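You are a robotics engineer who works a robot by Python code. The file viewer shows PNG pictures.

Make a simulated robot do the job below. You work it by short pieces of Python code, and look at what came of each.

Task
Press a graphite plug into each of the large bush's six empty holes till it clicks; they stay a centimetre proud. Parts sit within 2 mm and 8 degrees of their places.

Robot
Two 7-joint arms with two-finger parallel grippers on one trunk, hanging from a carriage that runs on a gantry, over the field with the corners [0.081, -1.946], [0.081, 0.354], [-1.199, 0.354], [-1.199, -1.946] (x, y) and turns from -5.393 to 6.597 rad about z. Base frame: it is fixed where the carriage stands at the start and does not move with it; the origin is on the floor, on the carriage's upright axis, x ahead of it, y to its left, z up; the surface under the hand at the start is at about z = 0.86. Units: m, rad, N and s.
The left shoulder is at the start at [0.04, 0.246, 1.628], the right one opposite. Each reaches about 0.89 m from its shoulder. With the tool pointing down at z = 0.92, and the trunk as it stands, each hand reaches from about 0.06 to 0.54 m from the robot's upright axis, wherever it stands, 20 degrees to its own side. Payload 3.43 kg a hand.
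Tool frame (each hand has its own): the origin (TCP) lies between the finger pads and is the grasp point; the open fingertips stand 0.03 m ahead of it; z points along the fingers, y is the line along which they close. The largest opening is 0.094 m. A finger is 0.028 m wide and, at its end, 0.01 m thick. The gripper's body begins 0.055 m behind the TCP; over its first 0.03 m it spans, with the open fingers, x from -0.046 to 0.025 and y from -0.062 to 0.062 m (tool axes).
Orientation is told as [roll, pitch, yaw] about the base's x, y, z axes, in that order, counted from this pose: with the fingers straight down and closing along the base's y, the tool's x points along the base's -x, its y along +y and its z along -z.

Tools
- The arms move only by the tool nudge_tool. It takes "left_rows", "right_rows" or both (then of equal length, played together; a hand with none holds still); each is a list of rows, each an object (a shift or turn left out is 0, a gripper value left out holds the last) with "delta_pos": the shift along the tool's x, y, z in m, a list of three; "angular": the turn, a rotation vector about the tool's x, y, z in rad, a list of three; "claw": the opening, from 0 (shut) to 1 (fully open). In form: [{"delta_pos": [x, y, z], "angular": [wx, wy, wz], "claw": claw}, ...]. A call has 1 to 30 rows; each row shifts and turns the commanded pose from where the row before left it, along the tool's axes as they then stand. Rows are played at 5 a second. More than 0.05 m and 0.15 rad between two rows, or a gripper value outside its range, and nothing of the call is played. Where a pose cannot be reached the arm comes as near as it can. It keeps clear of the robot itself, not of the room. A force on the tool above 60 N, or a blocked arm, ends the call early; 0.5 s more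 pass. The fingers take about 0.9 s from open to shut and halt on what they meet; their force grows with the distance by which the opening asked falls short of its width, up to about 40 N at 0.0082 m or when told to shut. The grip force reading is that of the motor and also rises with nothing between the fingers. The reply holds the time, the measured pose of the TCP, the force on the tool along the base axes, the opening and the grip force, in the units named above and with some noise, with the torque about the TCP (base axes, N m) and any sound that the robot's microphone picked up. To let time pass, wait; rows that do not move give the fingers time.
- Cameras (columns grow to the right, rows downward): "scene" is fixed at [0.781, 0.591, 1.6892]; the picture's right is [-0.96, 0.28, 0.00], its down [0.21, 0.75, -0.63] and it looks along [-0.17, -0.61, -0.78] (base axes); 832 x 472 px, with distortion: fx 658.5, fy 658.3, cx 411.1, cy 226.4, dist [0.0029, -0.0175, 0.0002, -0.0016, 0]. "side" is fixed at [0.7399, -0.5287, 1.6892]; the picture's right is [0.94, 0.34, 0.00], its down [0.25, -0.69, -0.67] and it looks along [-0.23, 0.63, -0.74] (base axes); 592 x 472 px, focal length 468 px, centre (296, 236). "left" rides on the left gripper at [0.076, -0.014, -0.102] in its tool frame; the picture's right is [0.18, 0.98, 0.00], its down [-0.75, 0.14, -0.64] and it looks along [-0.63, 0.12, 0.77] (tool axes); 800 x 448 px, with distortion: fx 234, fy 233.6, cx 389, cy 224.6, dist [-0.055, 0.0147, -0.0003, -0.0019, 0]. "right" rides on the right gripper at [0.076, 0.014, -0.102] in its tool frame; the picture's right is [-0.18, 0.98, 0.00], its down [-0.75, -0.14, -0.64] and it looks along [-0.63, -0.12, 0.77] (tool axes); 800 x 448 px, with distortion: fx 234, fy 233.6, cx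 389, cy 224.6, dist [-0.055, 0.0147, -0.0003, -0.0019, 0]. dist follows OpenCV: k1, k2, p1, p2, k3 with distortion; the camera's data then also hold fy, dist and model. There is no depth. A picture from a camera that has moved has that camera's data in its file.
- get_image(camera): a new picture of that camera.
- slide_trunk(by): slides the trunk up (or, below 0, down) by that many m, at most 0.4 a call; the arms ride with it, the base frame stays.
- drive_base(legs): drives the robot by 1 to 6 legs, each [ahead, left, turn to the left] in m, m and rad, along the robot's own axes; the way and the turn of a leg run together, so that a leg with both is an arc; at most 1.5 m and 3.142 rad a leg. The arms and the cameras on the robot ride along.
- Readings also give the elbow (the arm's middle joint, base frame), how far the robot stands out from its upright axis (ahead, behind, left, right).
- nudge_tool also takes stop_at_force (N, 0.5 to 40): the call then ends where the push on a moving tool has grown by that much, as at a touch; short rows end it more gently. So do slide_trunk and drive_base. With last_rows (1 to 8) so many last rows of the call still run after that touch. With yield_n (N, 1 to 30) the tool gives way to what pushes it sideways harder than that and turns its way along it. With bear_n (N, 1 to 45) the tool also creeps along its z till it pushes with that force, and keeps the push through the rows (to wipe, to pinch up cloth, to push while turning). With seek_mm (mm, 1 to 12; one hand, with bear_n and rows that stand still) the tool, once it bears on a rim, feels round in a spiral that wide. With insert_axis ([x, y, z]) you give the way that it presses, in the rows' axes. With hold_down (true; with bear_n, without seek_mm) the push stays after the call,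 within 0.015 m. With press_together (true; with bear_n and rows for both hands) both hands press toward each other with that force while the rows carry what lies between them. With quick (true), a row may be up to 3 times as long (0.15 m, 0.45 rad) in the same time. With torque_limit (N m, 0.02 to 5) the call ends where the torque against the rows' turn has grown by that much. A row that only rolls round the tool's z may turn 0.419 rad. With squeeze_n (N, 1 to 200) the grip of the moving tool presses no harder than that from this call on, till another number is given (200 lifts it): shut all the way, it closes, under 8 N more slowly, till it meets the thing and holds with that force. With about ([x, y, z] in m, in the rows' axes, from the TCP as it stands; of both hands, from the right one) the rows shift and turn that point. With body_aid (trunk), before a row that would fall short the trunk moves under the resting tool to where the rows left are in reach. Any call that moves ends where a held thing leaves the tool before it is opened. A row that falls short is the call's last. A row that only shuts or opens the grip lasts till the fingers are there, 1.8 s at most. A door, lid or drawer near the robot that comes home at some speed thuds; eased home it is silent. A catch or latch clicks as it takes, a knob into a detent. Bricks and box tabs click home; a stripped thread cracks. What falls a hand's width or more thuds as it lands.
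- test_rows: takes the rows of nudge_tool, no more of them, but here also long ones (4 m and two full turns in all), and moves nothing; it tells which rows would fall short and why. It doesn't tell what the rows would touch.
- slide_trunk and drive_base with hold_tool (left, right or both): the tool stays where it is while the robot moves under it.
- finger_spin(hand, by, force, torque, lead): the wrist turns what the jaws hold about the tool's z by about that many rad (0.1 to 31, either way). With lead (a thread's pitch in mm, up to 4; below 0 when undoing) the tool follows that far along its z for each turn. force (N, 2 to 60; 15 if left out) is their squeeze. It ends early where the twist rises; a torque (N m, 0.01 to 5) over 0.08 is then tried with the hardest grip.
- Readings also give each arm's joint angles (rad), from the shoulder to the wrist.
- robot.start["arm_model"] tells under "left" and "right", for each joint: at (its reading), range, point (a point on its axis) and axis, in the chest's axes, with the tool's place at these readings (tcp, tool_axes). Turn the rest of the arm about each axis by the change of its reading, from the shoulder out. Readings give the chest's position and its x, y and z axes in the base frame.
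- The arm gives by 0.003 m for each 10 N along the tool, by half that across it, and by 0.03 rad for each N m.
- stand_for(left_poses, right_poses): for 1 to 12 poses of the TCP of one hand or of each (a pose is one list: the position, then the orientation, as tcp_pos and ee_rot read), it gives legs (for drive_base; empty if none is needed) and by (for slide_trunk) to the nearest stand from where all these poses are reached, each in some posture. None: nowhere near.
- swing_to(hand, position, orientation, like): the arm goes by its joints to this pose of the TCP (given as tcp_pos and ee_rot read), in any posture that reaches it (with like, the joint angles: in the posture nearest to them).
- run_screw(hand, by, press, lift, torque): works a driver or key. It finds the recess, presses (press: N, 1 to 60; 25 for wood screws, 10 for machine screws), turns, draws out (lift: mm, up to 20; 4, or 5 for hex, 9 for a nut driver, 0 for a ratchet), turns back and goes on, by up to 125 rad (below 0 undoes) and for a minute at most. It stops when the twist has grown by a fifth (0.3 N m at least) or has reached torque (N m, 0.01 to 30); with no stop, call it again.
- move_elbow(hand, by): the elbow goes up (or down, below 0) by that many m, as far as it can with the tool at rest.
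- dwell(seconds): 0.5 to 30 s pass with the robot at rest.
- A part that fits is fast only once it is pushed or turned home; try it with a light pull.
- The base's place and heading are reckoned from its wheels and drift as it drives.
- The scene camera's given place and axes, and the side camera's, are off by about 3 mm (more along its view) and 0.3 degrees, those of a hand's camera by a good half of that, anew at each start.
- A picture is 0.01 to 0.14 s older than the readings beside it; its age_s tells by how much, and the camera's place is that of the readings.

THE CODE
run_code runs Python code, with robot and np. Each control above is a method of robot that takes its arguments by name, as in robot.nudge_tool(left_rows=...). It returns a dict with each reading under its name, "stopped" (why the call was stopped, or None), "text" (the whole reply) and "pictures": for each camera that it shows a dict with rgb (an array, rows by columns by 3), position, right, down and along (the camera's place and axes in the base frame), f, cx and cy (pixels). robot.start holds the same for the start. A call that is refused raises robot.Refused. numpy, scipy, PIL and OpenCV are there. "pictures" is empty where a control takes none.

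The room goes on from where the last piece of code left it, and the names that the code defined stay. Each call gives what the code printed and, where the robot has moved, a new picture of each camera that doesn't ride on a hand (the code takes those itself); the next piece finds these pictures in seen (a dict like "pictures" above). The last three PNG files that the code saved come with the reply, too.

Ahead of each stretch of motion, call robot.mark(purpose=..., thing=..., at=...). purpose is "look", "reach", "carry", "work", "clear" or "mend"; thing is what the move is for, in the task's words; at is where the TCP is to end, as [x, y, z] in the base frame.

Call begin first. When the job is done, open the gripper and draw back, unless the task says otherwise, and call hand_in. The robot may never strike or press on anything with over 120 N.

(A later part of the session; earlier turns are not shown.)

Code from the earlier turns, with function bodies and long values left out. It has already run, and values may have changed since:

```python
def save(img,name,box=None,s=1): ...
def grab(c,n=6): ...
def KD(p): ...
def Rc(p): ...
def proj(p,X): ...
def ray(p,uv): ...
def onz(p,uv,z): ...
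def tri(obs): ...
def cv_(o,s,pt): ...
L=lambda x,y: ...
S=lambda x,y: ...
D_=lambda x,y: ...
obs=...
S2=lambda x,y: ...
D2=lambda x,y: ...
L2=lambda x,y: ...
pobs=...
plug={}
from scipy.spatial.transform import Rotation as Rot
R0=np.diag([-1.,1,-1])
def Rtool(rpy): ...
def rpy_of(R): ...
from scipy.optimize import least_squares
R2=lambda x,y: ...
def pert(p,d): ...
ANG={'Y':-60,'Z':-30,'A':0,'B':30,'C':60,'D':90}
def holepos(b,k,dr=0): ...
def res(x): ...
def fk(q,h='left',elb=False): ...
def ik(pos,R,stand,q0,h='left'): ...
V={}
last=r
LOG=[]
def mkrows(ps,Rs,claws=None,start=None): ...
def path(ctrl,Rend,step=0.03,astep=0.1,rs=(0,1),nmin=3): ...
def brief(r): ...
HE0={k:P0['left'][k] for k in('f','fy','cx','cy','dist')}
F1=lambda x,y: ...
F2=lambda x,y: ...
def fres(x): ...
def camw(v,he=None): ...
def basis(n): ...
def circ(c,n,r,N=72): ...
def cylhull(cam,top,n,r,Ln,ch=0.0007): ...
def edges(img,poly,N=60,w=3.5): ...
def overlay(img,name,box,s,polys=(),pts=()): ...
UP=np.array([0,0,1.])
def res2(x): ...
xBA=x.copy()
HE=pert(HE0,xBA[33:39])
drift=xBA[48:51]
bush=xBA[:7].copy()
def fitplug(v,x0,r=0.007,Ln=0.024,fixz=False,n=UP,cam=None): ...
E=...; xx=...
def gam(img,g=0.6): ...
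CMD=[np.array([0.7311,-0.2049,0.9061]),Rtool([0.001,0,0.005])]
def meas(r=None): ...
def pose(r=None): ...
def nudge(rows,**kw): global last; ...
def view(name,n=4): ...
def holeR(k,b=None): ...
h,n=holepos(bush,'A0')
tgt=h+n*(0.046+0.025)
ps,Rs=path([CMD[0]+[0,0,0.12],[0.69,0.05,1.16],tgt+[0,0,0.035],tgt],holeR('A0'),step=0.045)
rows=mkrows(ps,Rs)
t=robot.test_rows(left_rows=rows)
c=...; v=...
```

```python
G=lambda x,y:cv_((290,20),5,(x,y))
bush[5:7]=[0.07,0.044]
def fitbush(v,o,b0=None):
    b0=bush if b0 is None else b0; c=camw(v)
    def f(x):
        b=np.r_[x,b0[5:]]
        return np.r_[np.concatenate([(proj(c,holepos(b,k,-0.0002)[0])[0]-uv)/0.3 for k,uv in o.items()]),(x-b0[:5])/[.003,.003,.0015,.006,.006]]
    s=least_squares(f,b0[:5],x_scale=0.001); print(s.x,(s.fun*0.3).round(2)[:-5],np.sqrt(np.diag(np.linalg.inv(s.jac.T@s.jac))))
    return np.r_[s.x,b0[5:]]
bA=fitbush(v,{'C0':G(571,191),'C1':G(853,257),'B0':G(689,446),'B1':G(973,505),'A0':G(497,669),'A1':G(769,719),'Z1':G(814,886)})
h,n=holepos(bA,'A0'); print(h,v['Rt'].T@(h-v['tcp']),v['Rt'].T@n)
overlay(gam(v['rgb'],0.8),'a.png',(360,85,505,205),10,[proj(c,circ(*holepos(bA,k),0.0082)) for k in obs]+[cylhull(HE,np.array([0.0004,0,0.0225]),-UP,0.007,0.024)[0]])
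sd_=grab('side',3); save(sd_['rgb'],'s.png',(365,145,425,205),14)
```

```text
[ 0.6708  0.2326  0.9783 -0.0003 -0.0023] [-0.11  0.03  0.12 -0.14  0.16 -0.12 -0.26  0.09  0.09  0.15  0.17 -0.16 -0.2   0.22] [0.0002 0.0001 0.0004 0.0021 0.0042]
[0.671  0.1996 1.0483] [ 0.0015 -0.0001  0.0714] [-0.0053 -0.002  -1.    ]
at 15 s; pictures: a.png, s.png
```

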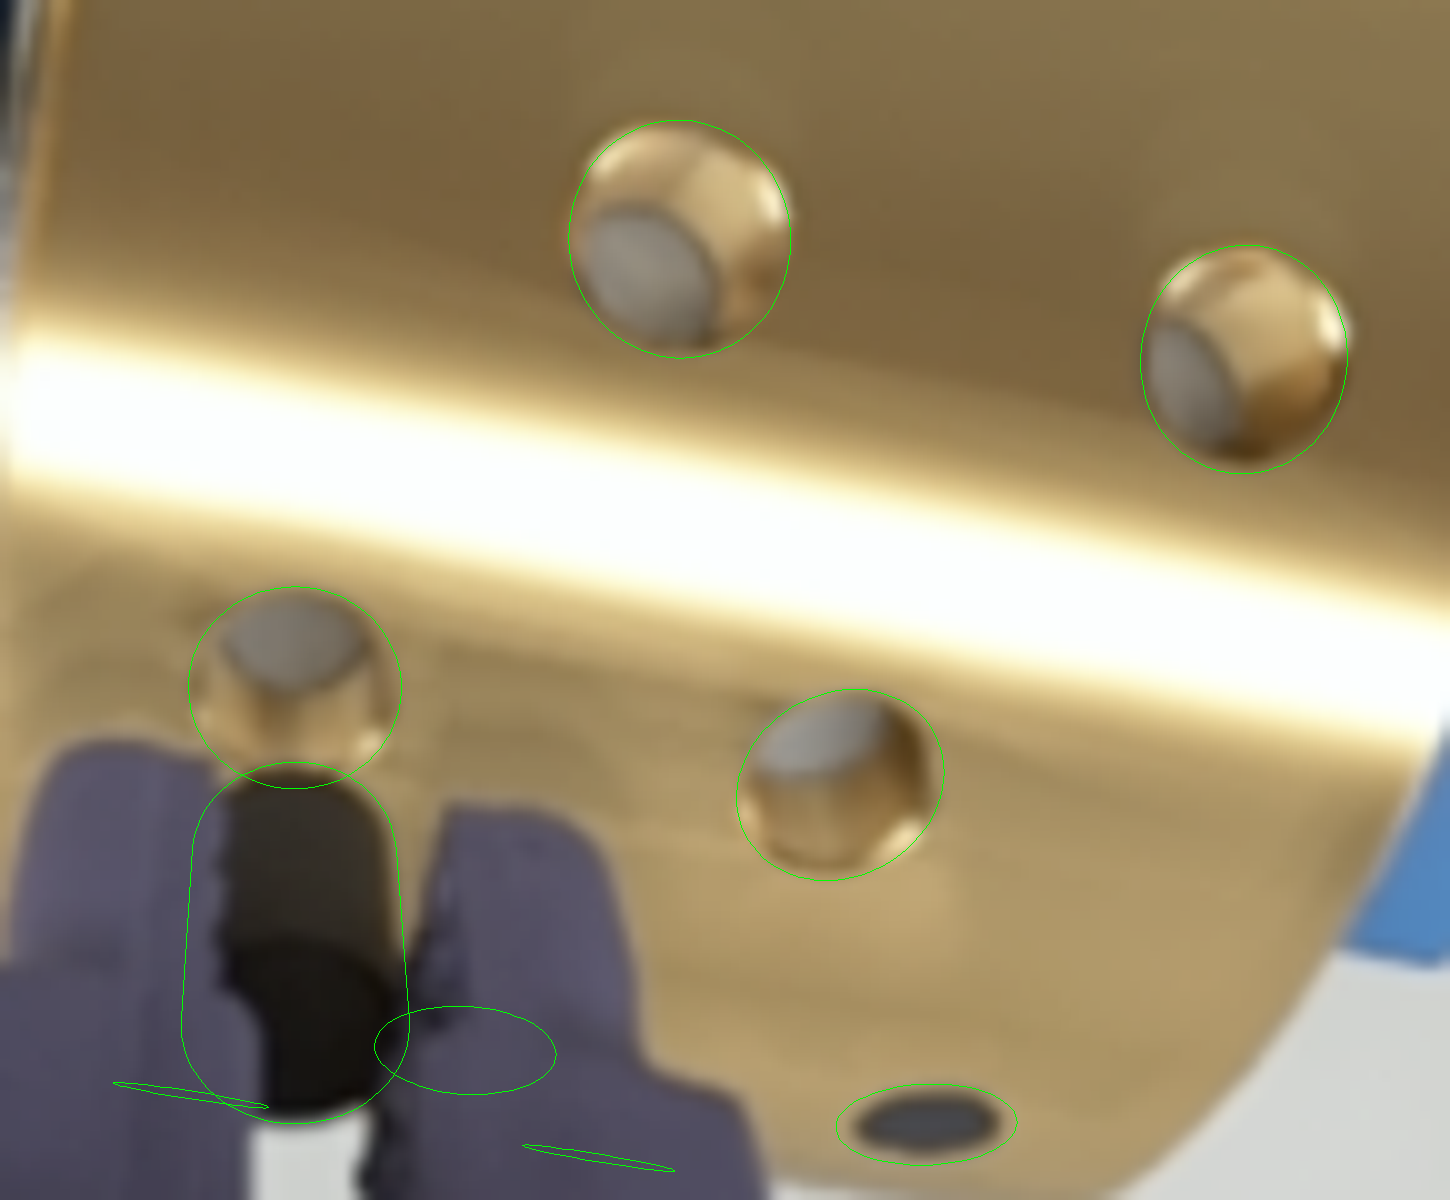

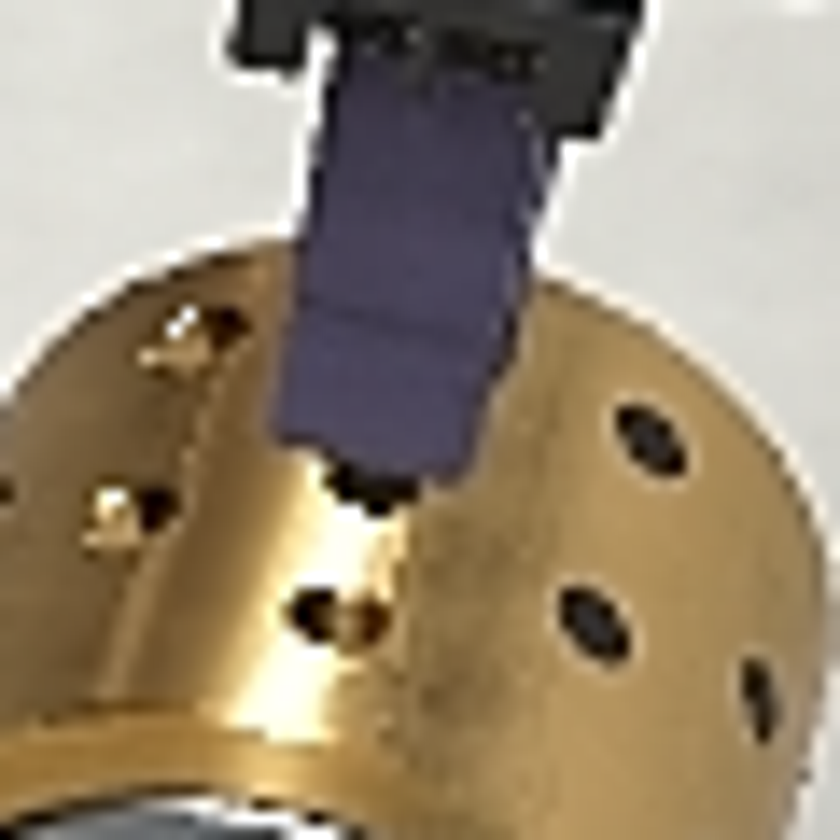

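```python
bush=bA.copy()
robot.mark(purpose='work',thing='graphite plug',at=[float(a) for a in h+n*0.033])
rows=[{'delta_pos':[0.001,-0.0001,0.012]},{'delta_pos':[0.0003,0,0.010]}]+[{'delta_pos':[0,0,0.002]}]*10
r=nudge(rows,stop_at_force=6)
print('height of TCP over hole',(meas()[0]-h)@n)
v=view('A0b'); c=camw(v); print(v['position'])
overlay(gam(v['rgb'],0.8),'a.png',(340,100,505,230),8,[proj(c,circ(*holepos(bA,k),0.0082)) for k in ['A0','A1','B0']]+[cylhull(HE,np.array([0.0004,0,0.0225]),-UP,0.007,0.024)[0]])
```

```text
clock: 17.4 | tcp_pos: [0.6727, 0.2008, 1.0941] | ee_rot: [0.0, -0.001, -0.004] | ft_force: [-0.4, 0.1, 0.5] | wrist_torque: [0.0, 0.02, 0.02] | grip_width: 0.0122 | grasp_force: 40.1 | joint angles: [0.822, 1.335, -1.159, 0.834, -1.22, 0.094, 1.45] | left joints allow a turn about the tool's z of: [4.712, -1.571] | chest position: [0.0731, -0.3504, 1.5196] | stopped in row 6 (left hand): the force on the tool changed by as much as was asked; the commanded pose now lies on the row's line, as far along as the tool got
   cmd [0.6709 0.1995 1.0779] [ 0.      0.002  -0.0031] stopped: stopped in row 6 (left hand): the force on the tool changed by as much as was asked; the commanded pose now lies on the row's line, as far along as the tool got
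height of TCP over hole 0.045831836962072395
[0.5963 0.1856 1.1969]
at 17 s; pictures: scene, side, a.png
```

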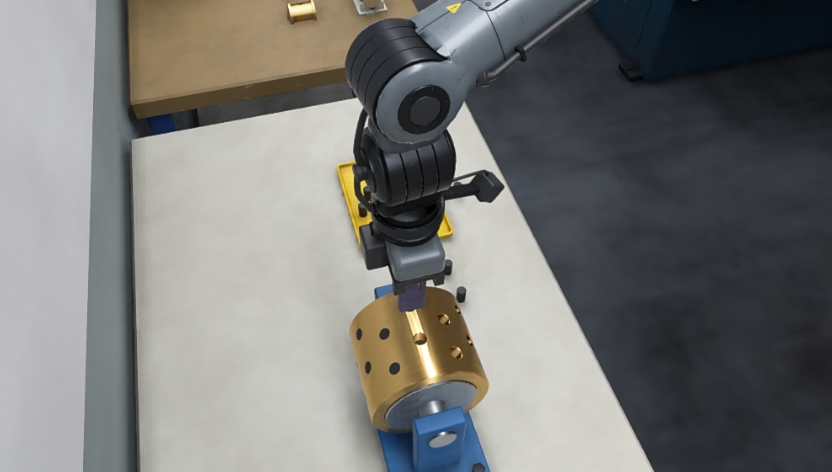

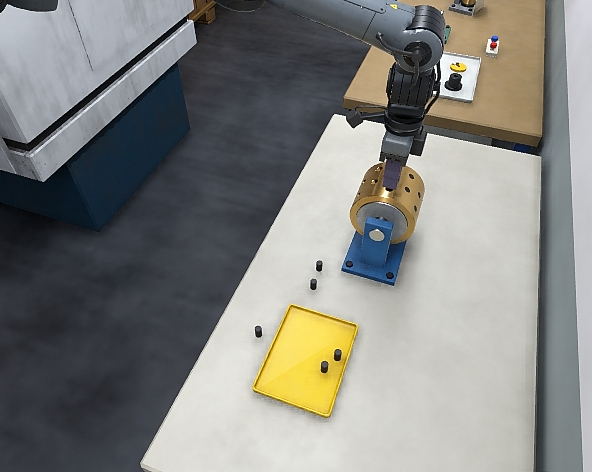

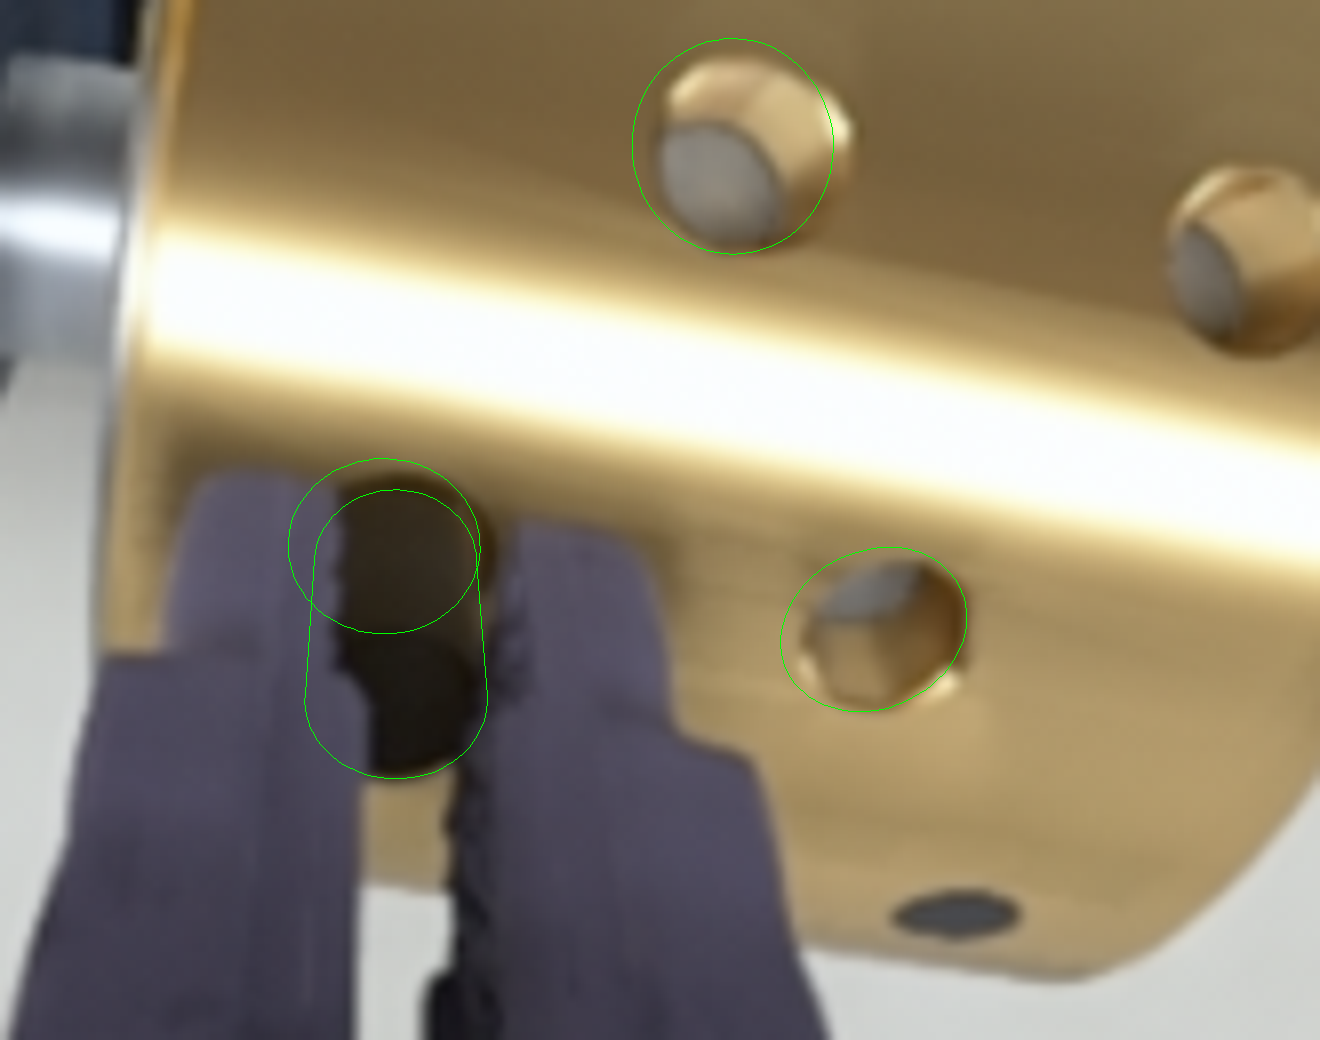

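```python
CMD[0]=np.array([0.6709,0.1995,1.0943]); v['tcp']=CMD[0].copy(); c=camw(v)
G2=lambda x,y:cv_((340,100),8,(x,y))
b2=fitbush(v,{'B0':G2(752,156),'A1':G2(888,636),'Z1':G2(956,914),'B1':G2(1258,262)})
h2,n2=holepos(b2,'A0'); print(h2,v['Rt'].T@(h2-v['tcp']))
vv=grab('left',10)
overlay(gam(vv['rgb']*2,0.6),'a.png',(365,150,415,205),20,[])
overlay(gam(vv['rgb']*2,0.6),'b.png',(365,150,415,205),20,[proj(c,circ(*holepos(b2,'A0'),0.0082)),cylhull(HE,np.array([0.0004,0,0.0225]),-UP,0.007,0.024)[0]])
overlay(gam(V['A0a']['rgb']*2,0.6),'c.png',(365,150,415,205),20,[cylhull(HE,np.array([0.0004,0,0.0225]),-UP,0.007,0.024)[0]])
```

```text
[ 0.6693  0.2329  0.9785 -0.0007 -0.0026] [-0.02 -0.04  0.22  0.11 -0.1  -0.03 -0.12 -0.04] [0.0004 0.0002 0.0005 0.0029 0.0049]
[0.6695 0.1999 1.0485] [0.0015 0.0004 0.0458]
at 17 s; pictures: a.png, b.png, c.png
```

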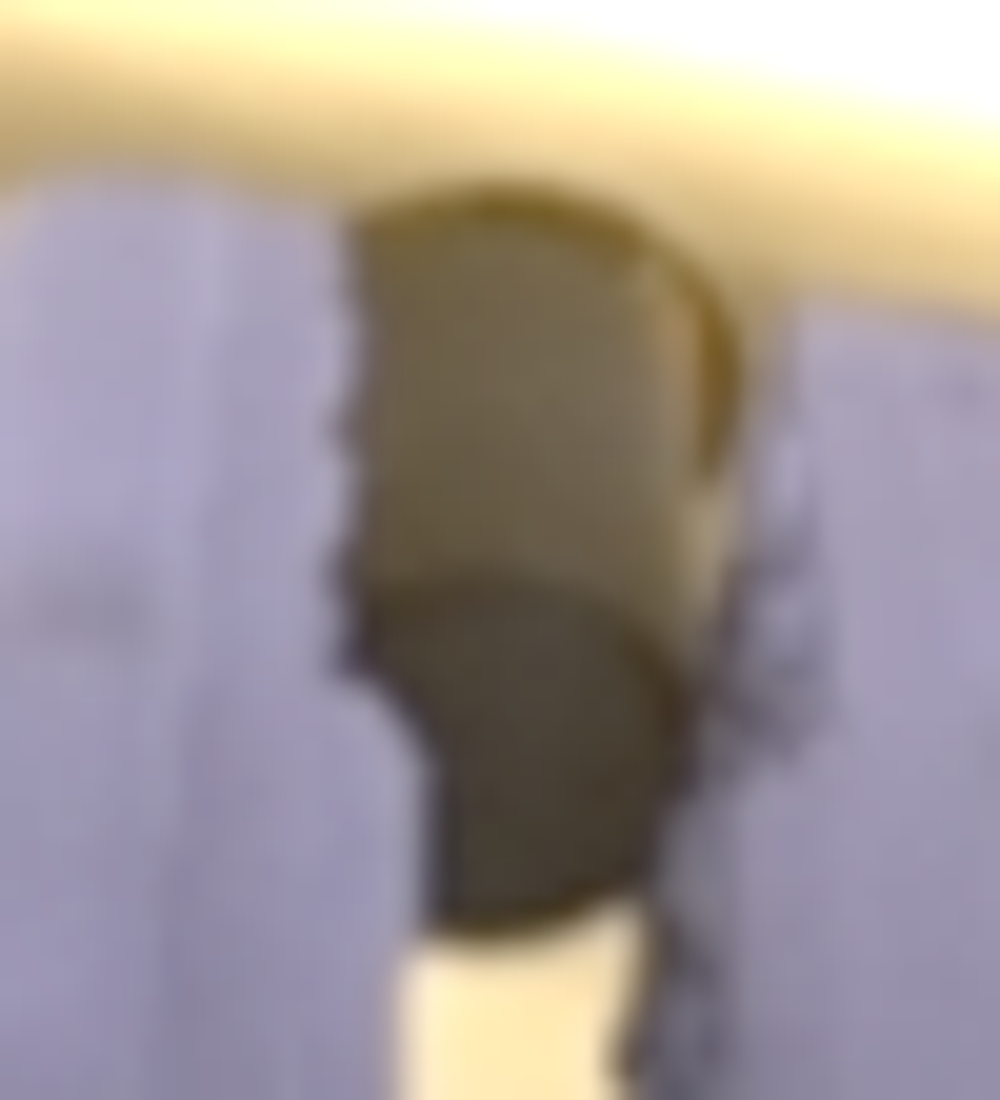

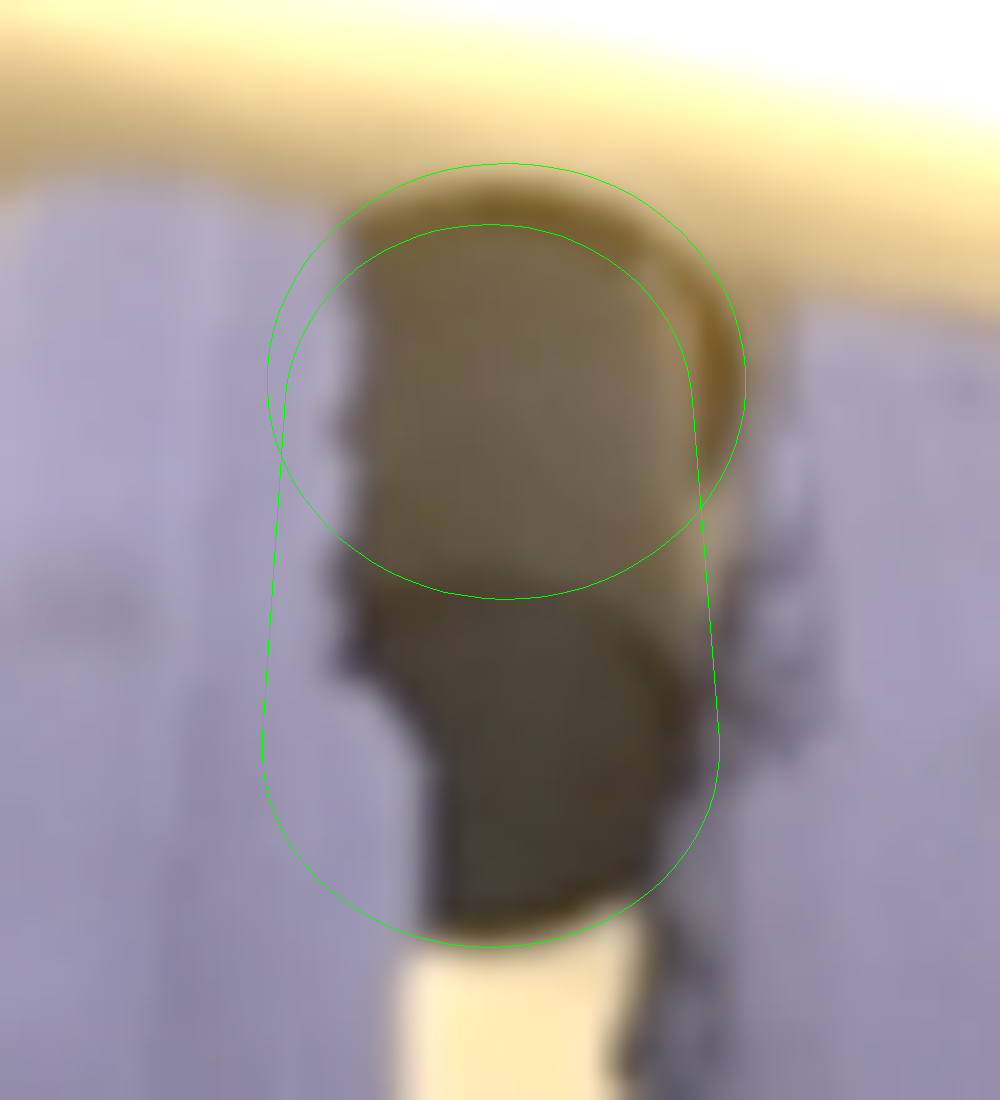

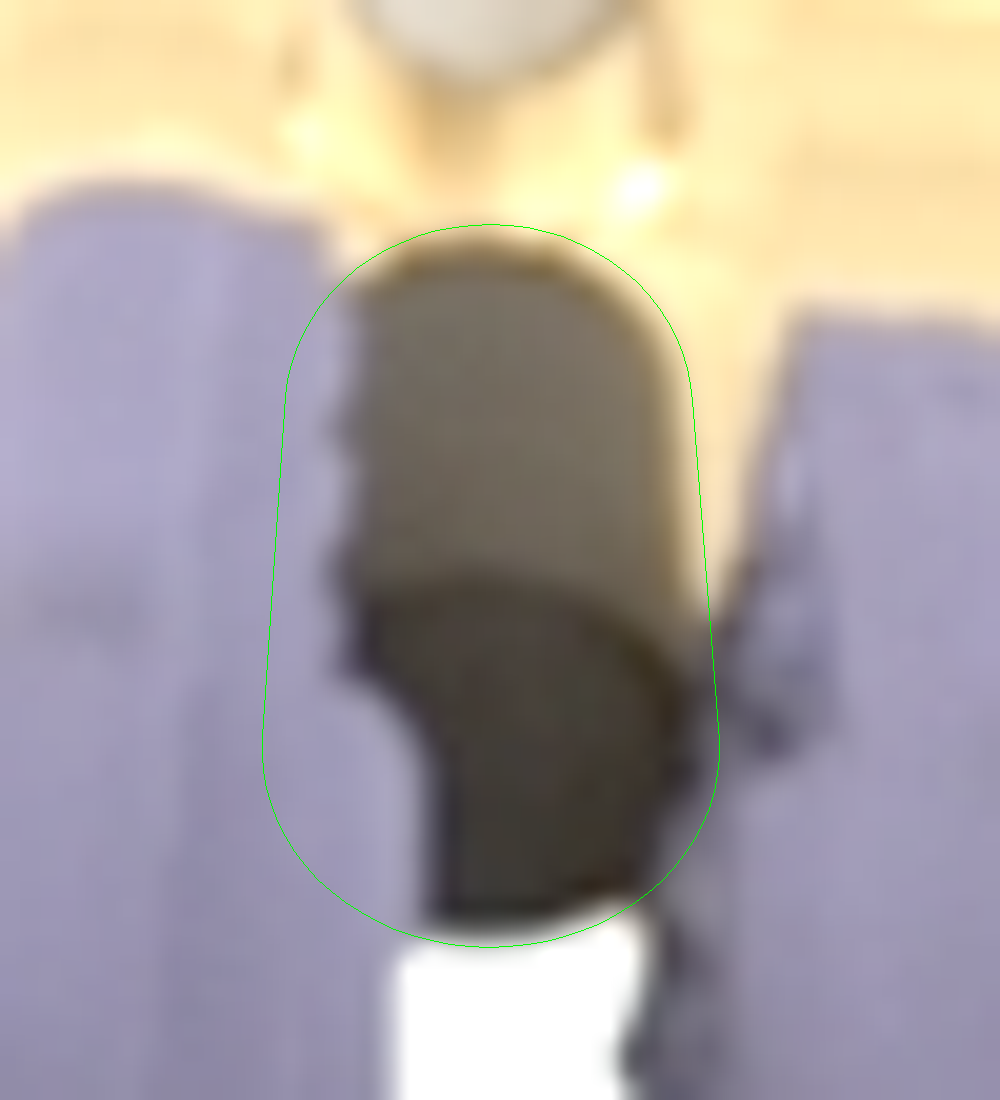

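```python
def sync():
    z=CMD[1][:,2]; CMD[0]=CMD[0]+z*((meas()[0]-CMD[0])@z)
rows=[{'delta_pos':[0.001,0.0005,0.0003]}]+[{'delta_pos':[0,0,0.002]}]*8
r=nudge(rows,stop_at_force=10)
if r['stopped']: sync()
print('height of TCP over hole',(meas()[0]-h)@n)
v=view('A0c'); c=camw(v); print(v['position'])
overlay(gam(v['rgb'],0.7),'a.png',(340,100,505,230),8,[proj(c,circ(*holepos(b2,k),0.0082)) for k in ['A0','A1','B0']]+[cylhull(HE,np.array([0.0004,0,0.0225]),-UP,0.007,0.024)[0]])
```

```text
clock: 19.6 | tcp_pos: [0.671, 0.2009, 1.0783] | ee_rot: [-0.002, -0.003, -0.004] | ft_force: [1.4, -1.6, 4.5] | wrist_torque: [-0.04, 0.0, 0.05] | grip_width: 0.0122 | grasp_force: 40.4 | joint angles: [0.796, 1.312, -1.164, 0.805, -1.189, 0.11, 1.442] | left joints allow a turn about the tool's z of: [4.712, -1.745] | chest position: [0.0735, -0.3504, 1.5197] | heard: snap
   cmd [0.6699 0.2    1.078 ] [ 0.      0.002  -0.0031] stopped: None
height of TCP over hole 0.030028037278432774
[0.593  0.1868 1.1826]
at 20 s; pictures: scene, side, a.png
```

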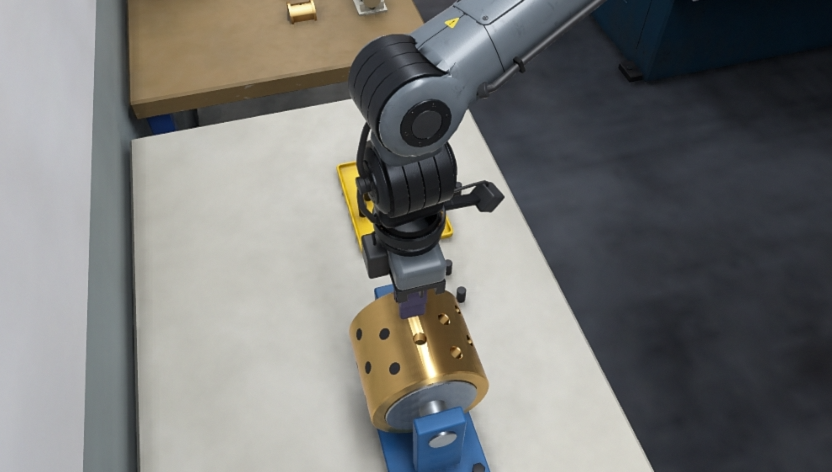

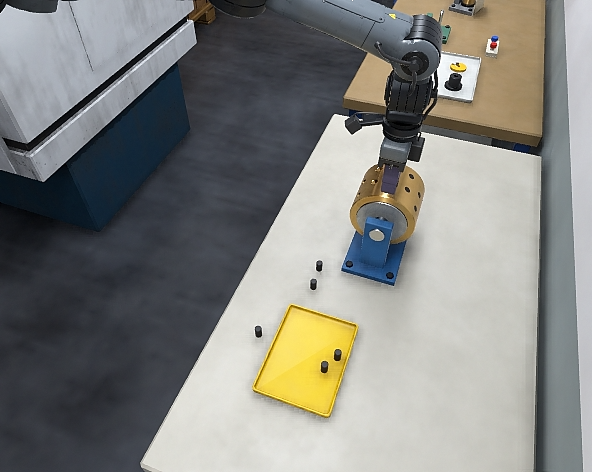

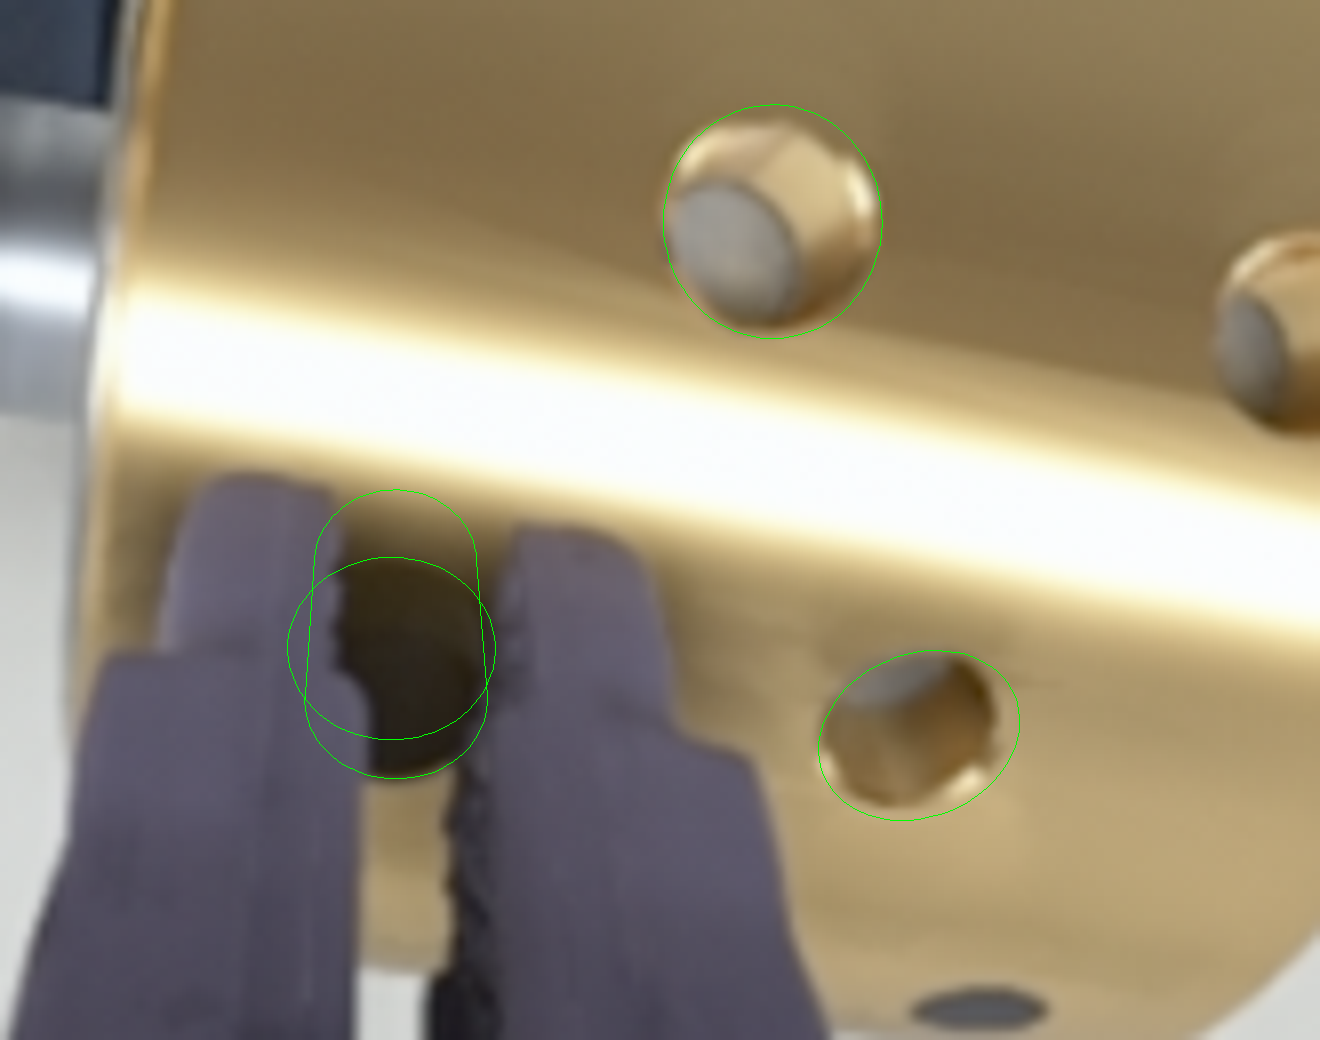

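```python
r=nudge([{'delta_pos':[0,0,-0.0014]},{'delta_pos':[0,0,-0.0012]},{},{}])
print('height of TCP over hole',(meas()[0]-h)@n)
v=view('A0d'); print(v['position'])
```

```text
clock: 20.4 | tcp_pos: [0.671, 0.2009, 1.0784] | ee_rot: [-0.003, -0.003, -0.004] | ft_force: [3.3, 1.3, -0.4] | mean force: [3.01, 0.18, -0.07] | wrist_torque: [-0.07, -0.05, -0.03] | grip_width: 0.0122 | grasp_force: 40.1 | joint angles: [0.796, 1.312, -1.164, 0.805, -1.189, 0.11, 1.442] | left joints allow a turn about the tool's z of: [4.712, -1.745] | chest position: [0.0734, -0.3504, 1.5196]
   cmd [0.6699 0.2    1.0806] [ 0.      0.002  -0.0031] stopped: None
height of TCP over hole 0.030128037023328665
[0.593  0.1867 1.1826]
at 20 s; pictures: scene, side
```

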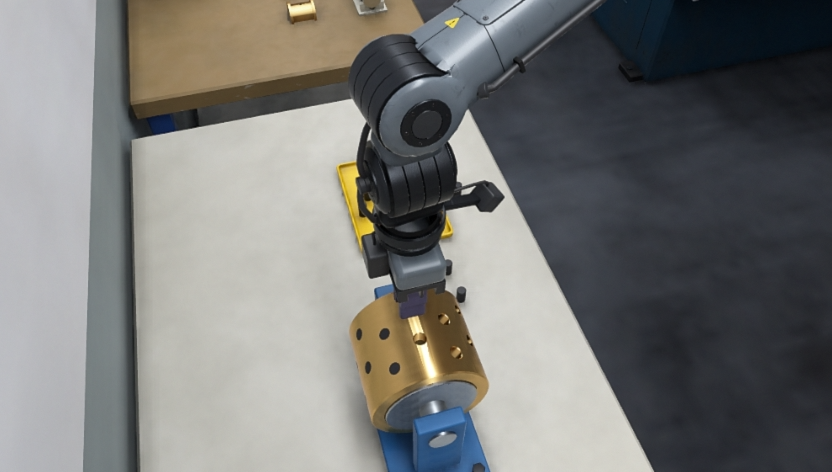

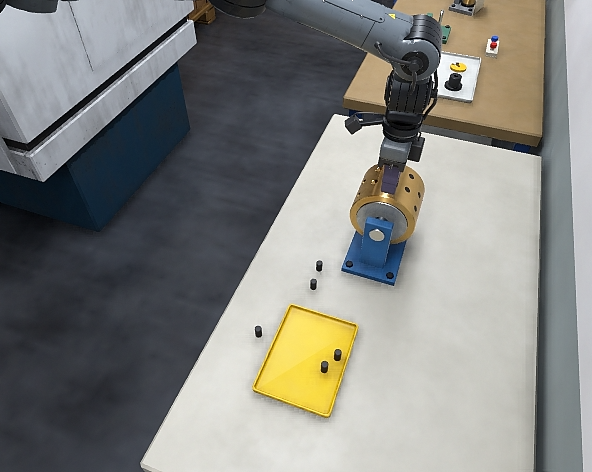

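```python
r=nudge([{'delta_pos':[0,0,-0.0016]},{},{}])
print('height of TCP over hole',(meas()[0]-h)@n)
v=view('A0d'); print(v['position'])
```

```text
clock: 21.1 | tcp_pos: [0.671, 0.2008, 1.0785] | ee_rot: [-0.002, -0.004, -0.004] | ft_force: [3.8, 1.5, -5.1] | mean force: [4.14, 1.76, -5.18] | wrist_torque: [-0.02, -0.13, 0.04] | grip_width: 0.0122 | grasp_force: 39.5 | joint angles: [0.794, 1.314, -1.162, 0.81, -1.187, 0.106, 1.445] | left joints allow a turn about the tool's z of: [4.712, -1.745] | chest position: [0.0733, -0.3505, 1.5196]
   cmd [0.6699 0.2    1.0822] [ 0.      0.002  -0.0031] stopped: None
height of TCP over hole 0.03022803683687821
[0.5928 0.1865 1.1826]
at 21 s; pictures: scene, side
```

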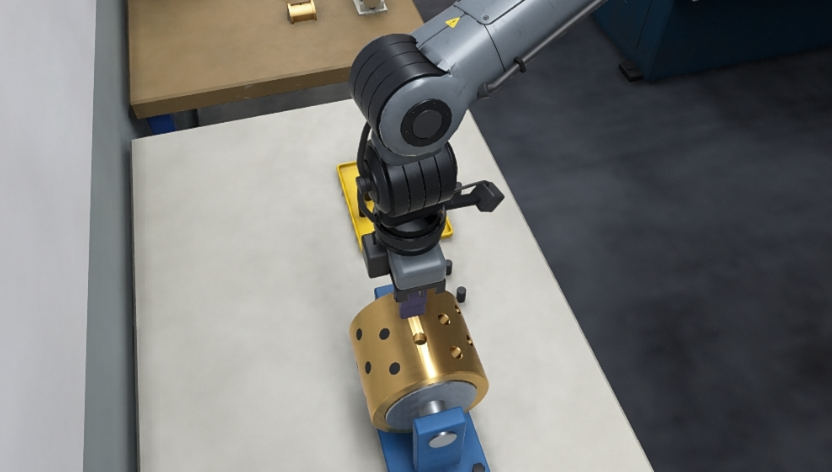

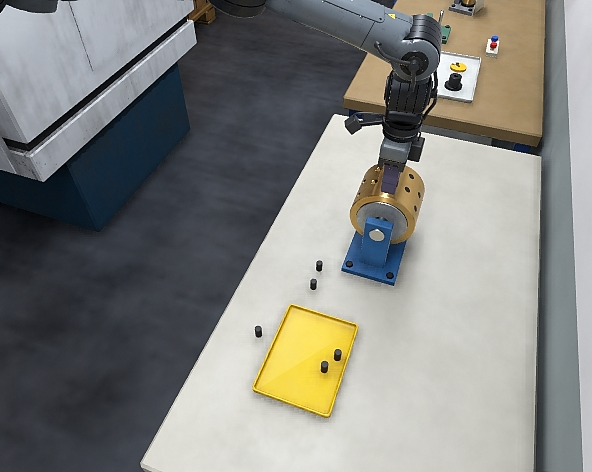

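```python
def fl(a): return [float(x) for x in a]
def release(name):
    robot.mark(purpose='clear',thing='graphite plug',at=fl(CMD[0]-0.024*CMD[1][:,2]))
    r=nudge([{'claw':0.32},{'delta_pos':[0,0,-0.009]},{'delta_pos':[0,0,-0.015]}])
    return view(name)
def go(ctrl,Rend,claw=None,**kw):
    ps,Rs=path(ctrl,Rend,step=0.045,astep=0.13,**kw); rows=mkrows(ps,Rs,[claw]*len(ps))
    t=robot.test_rows(left_rows=rows)
    if 'every row is in reach' not in t['text']: print(t['text']); raise RuntimeError('reach')
    r=nudge(rows)
    if r['stopped']: raise RuntimeError(r['stopped'])
    return r
v=release('A0e'); c=camw(v); h,n=holepos(b2,'A0')
overlay(gam(v['rgb'],0.7),'b.png',(330,110,490,230),7,[cylhull(c,h+0.01*n,n,0.007,0.01)[0]])
tgt=plug['p5']+[0,0,0.042]
robot.mark(purpose='reach',thing='graphite plug',at=fl(plug['p5']+[0,0,0.022]))
go([[0.668,0.09,1.125],tgt+[0,0,0.12],tgt],Rtool([0,0,0.55]))
def lookplug(k,name):
    v=view(name); c=camw(v)
    xx,E,e=fitplug(v,plug[k],r=0.00685,fixz=True); x2,_,e2=fitplug(v,xx,r=0.00685)
    rel=v['Rt'].T@(xx-v['tcp']); print(k,'fixed z',xx,e,'free',x2,e2,'rel',rel,'rel free',v['Rt'].T@(x2-v['tcp']))
    overlay(gam(v['rgb'],0.8),'a.png',(320,110,460,240),8,[cylhull(c,xx,UP,0.00685,0.024)[0]],E)
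    return rel
rel=lookplug('p5','p5a')
for k in['p6a','p6b']:
    for fz in(False,True):
        xx,E,e=fitplug(V[k],plug['p6'],r=0.00685,fixz=fz); print(k,fz,xx,e,V[k]['Rt'].T@(xx-V[k]['tcp']))
```

```text
clock: 23.0 | tcp_pos: [0.6694, 0.2028, 1.104] | ee_rot: [-0.002, -0.003, -0.004] | ft_force: [-0.5, 0.8, 0.0] | wrist_torque: [0.04, 0.03, 0.01] | grip_width: 0.03 | grasp_force: 0.0 | joint angles: [0.819, 1.363, -1.14, 0.873, -1.237, 0.089, 1.461] | left joints allow a turn about the tool's z of: [4.538, -1.571] | chest position: [0.073, -0.3505, 1.5196]
   cmd [0.6699 0.2    1.1062] [ 0.      0.002  -0.0031] stopped: None
clock: 26.3 | tcp_pos: [0.6481, -0.1305, 0.9304] | ee_rot: [0.0, -0.004, 0.546] | ft_force: [-0.5, -0.3, 0.6] | wrist_torque: [-0.02, 0.0, 0.02] | grip_width: 0.03 | grasp_force: 0.2 | joint angles: [0.672, 0.869, -1.147, 1.143, -1.044, -0.351, 2.574] | left joints allow a turn about the tool's z of: [6.109, -5.061] | chest position: [0.0728, -0.3499, 1.519]
   cmd [ 0.6495 -0.1318  0.931 ] [0.   0.   0.55] stopped: None
p5 fixed z [ 0.6498 -0.1316  0.889 ] 0.1000902023235426 free [ 0.6502 -0.1313  0.888 ] 0.08625927758728835 rel [-0.0004 -0.0009  0.0417] rel free [-0.0009 -0.0008  0.0427]
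p6a False [ 0.7311 -0.2051  0.8852] 0.09834273726777099 [-0.0037 -0.001   0.0505]
p6a True [ 0.7311 -0.2051  0.8851] 0.09991857203004884 [-0.0037 -0.001   0.0506]
p6b False [ 0.7299 -0.2026  0.8847] 0.11102647172225488 [0.0004 0.0006 0.0227]
p6b True [ 0.7297 -0.2027  0.8851] 0.12000714157943548 [0.0006 0.0006 0.0223]
at 26 s; pictures: scene, side, b.png, a.png
```

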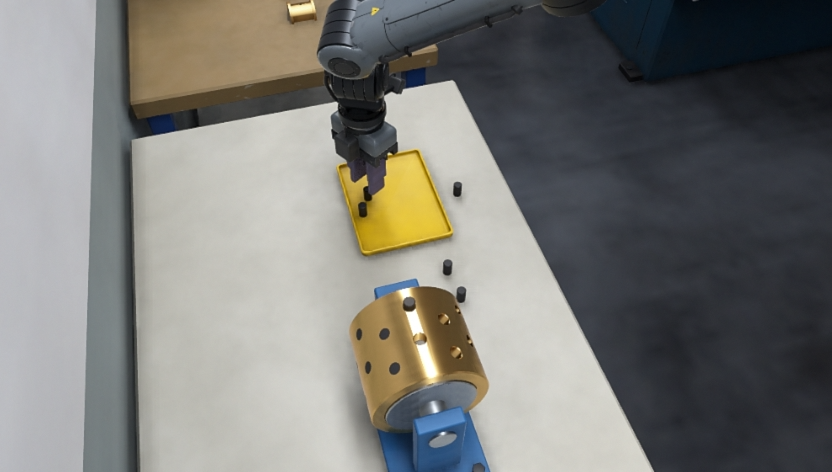

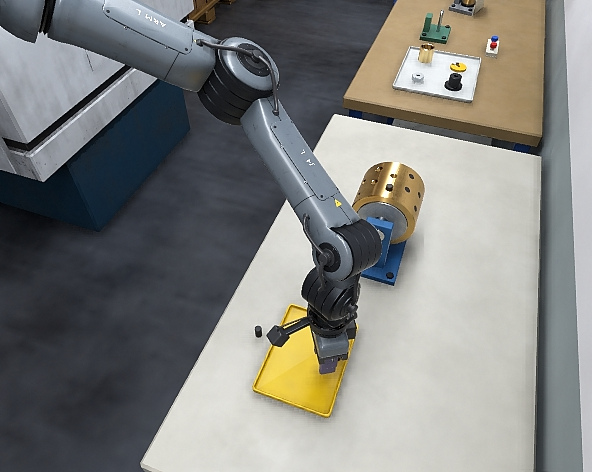

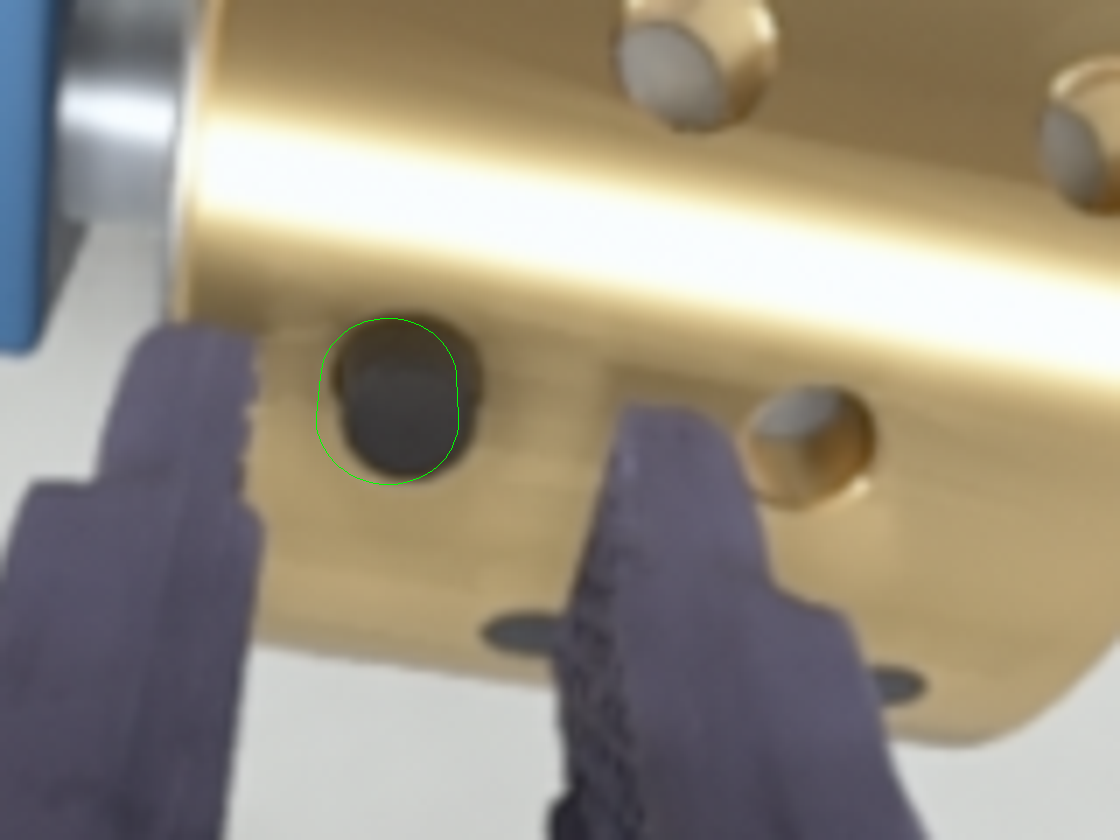

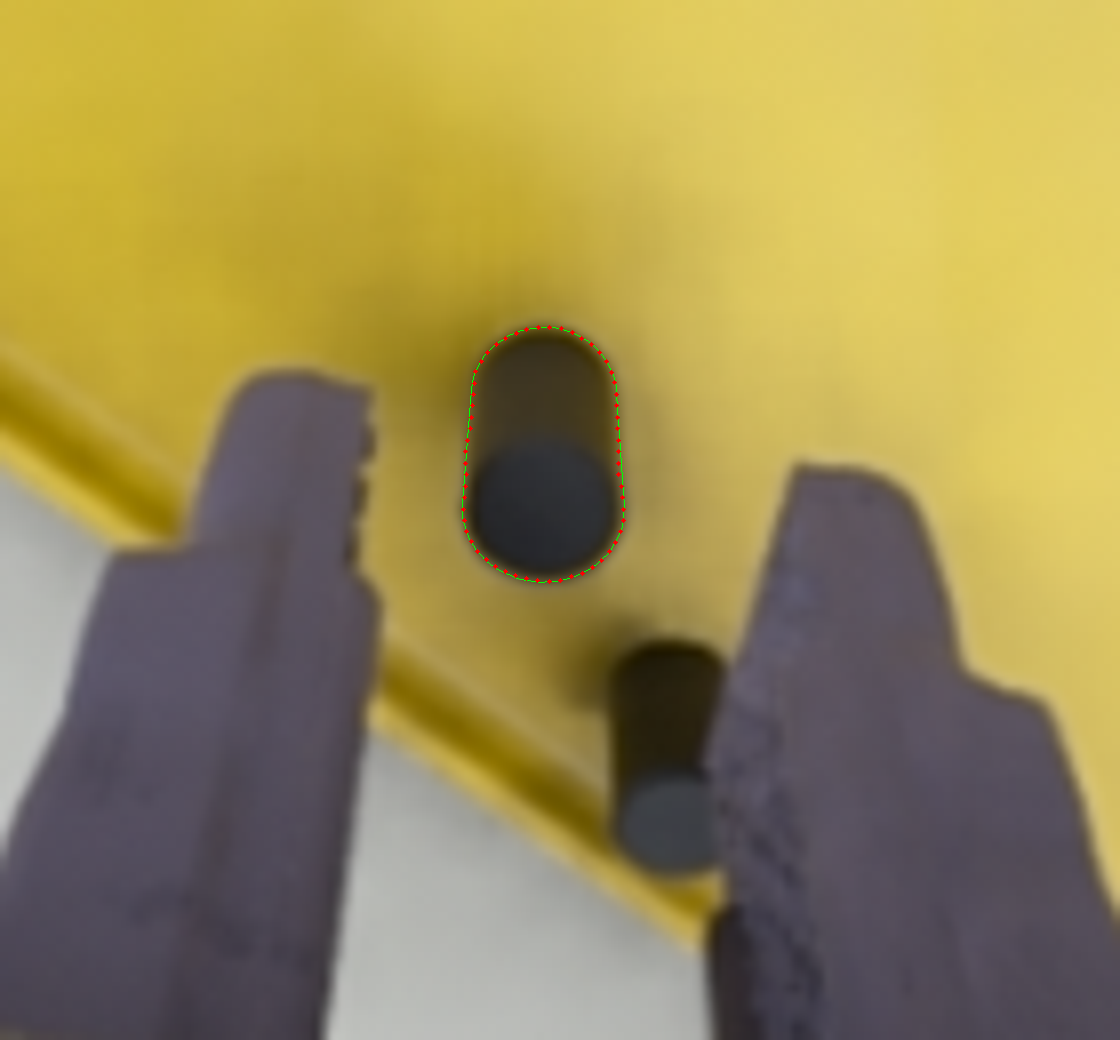

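```python
def pick(rel,name):
    d=np.array(rel)-[0,0,0.0228]
    r=nudge([{'delta_pos':fl([d[0]*.7,d[1]*.7,d[2]*.35])},{'delta_pos':fl([d[0]*.3,d[1]*.3,d[2]*.45]),'claw':0.26},{'delta_pos':fl([0,0,d[2]*.2])},{'claw':0.0},{}])
    v=view(name)
    overlay(gam(v['rgb'],0.6),'b.png',(360,145,420,210),14,[cylhull(HE,np.array([0,0,0.0228]),-UP,0.00685,0.024)[0]])
    assert 0.0105<r['left_grip_width']<0.0135 and not r['stopped']
def lookhole(k,name):
    v=view(name,6); c=camw(v)
    overlay(gam(v['rgb'],0.8),'a.png',(270,50,510,270),6,[proj(c,circ(*holepos(bush,j),0.0082)) for j in obs if j[0] in 'ABCZ' and (c['position']-holepos(bush,j)[0])@holepos(bush,j)[1]>0.02])
    overlay(gam(v['rgb'],0.7),'c.png',(360,130,420,210),14,[proj(c,circ(*holepos(bush,k),0.0082)),cylhull(HE,np.array([0,0,0.0228]),-UP,0.00685,0.024)[0]])
    h,n=holepos(bush,k); print('model hole in tool',v['Rt'].T@(h-v['tcp']))
    return v
H=lambda x,y:cv_((270,50),6,(x,y))
bush=np.r_[0.6699,0.2329,0.9784,-0.0005,-0.002,0.07,0.044]
pick([-0.0006,-0.0008,0.0422],'p5c')
h,n=holepos(bush,'A1'); tgt=h+n*(0.0468+0.012)
robot.mark(purpose='carry',thing='graphite plug',at=fl(h+n*0.047))
go([CMD[0]+[0,0,0.12],[0.665,0.08,1.16],tgt+n*0.05,tgt],holeR('A1'),rs=(0.08,0.85))
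v=lookhole('A1','A1a')
```

```text
clock: 28.2 | tcp_pos: [0.6493, -0.1304, 0.9107] | ee_rot: [0.0, -0.002, 0.546] | ft_force: [0.1, 0.7, 0.0] | mean force: [0.13, -0.01, 0.33] | wrist_torque: [0.0, -0.03, -0.01] | grip_width: 0.0124 | grasp_force: 39.7 | joint angles: [0.667, 0.824, -1.157, 1.056, -1.004, -0.337, 2.525] | left joints allow a turn about the tool's z of: [6.109, -4.887] | chest position: [0.0727, -0.3499, 1.5189]
   cmd [ 0.6504 -0.1322  0.9116] [0.   0.   0.55] stopped: None
clock: 32.2 | tcp_pos: [0.6712, 0.2438, 1.1074] | ee_rot: [0.0, 0.002, -0.001] | ft_force: [0.4, 0.8, -0.3] | wrist_torque: [0.01, 0.01, -0.01] | grip_width: 0.0124 | grasp_force: 39.7 | joint angles: [0.885, 1.246, -1.079, 0.494, -1.312, 0.049, 1.175] | left joints allow a turn about the tool's z of: [4.538, -1.92] | chest position: [0.0728, -0.3507, 1.5193]
   cmd [0.6702 0.2439 1.1072] [-0.      0.002  -0.0005] stopped: None
model hole in tool [0.0005 0.     0.0589]
at 32 s; pictures: scene, side, b.png, a.png, c.png
```

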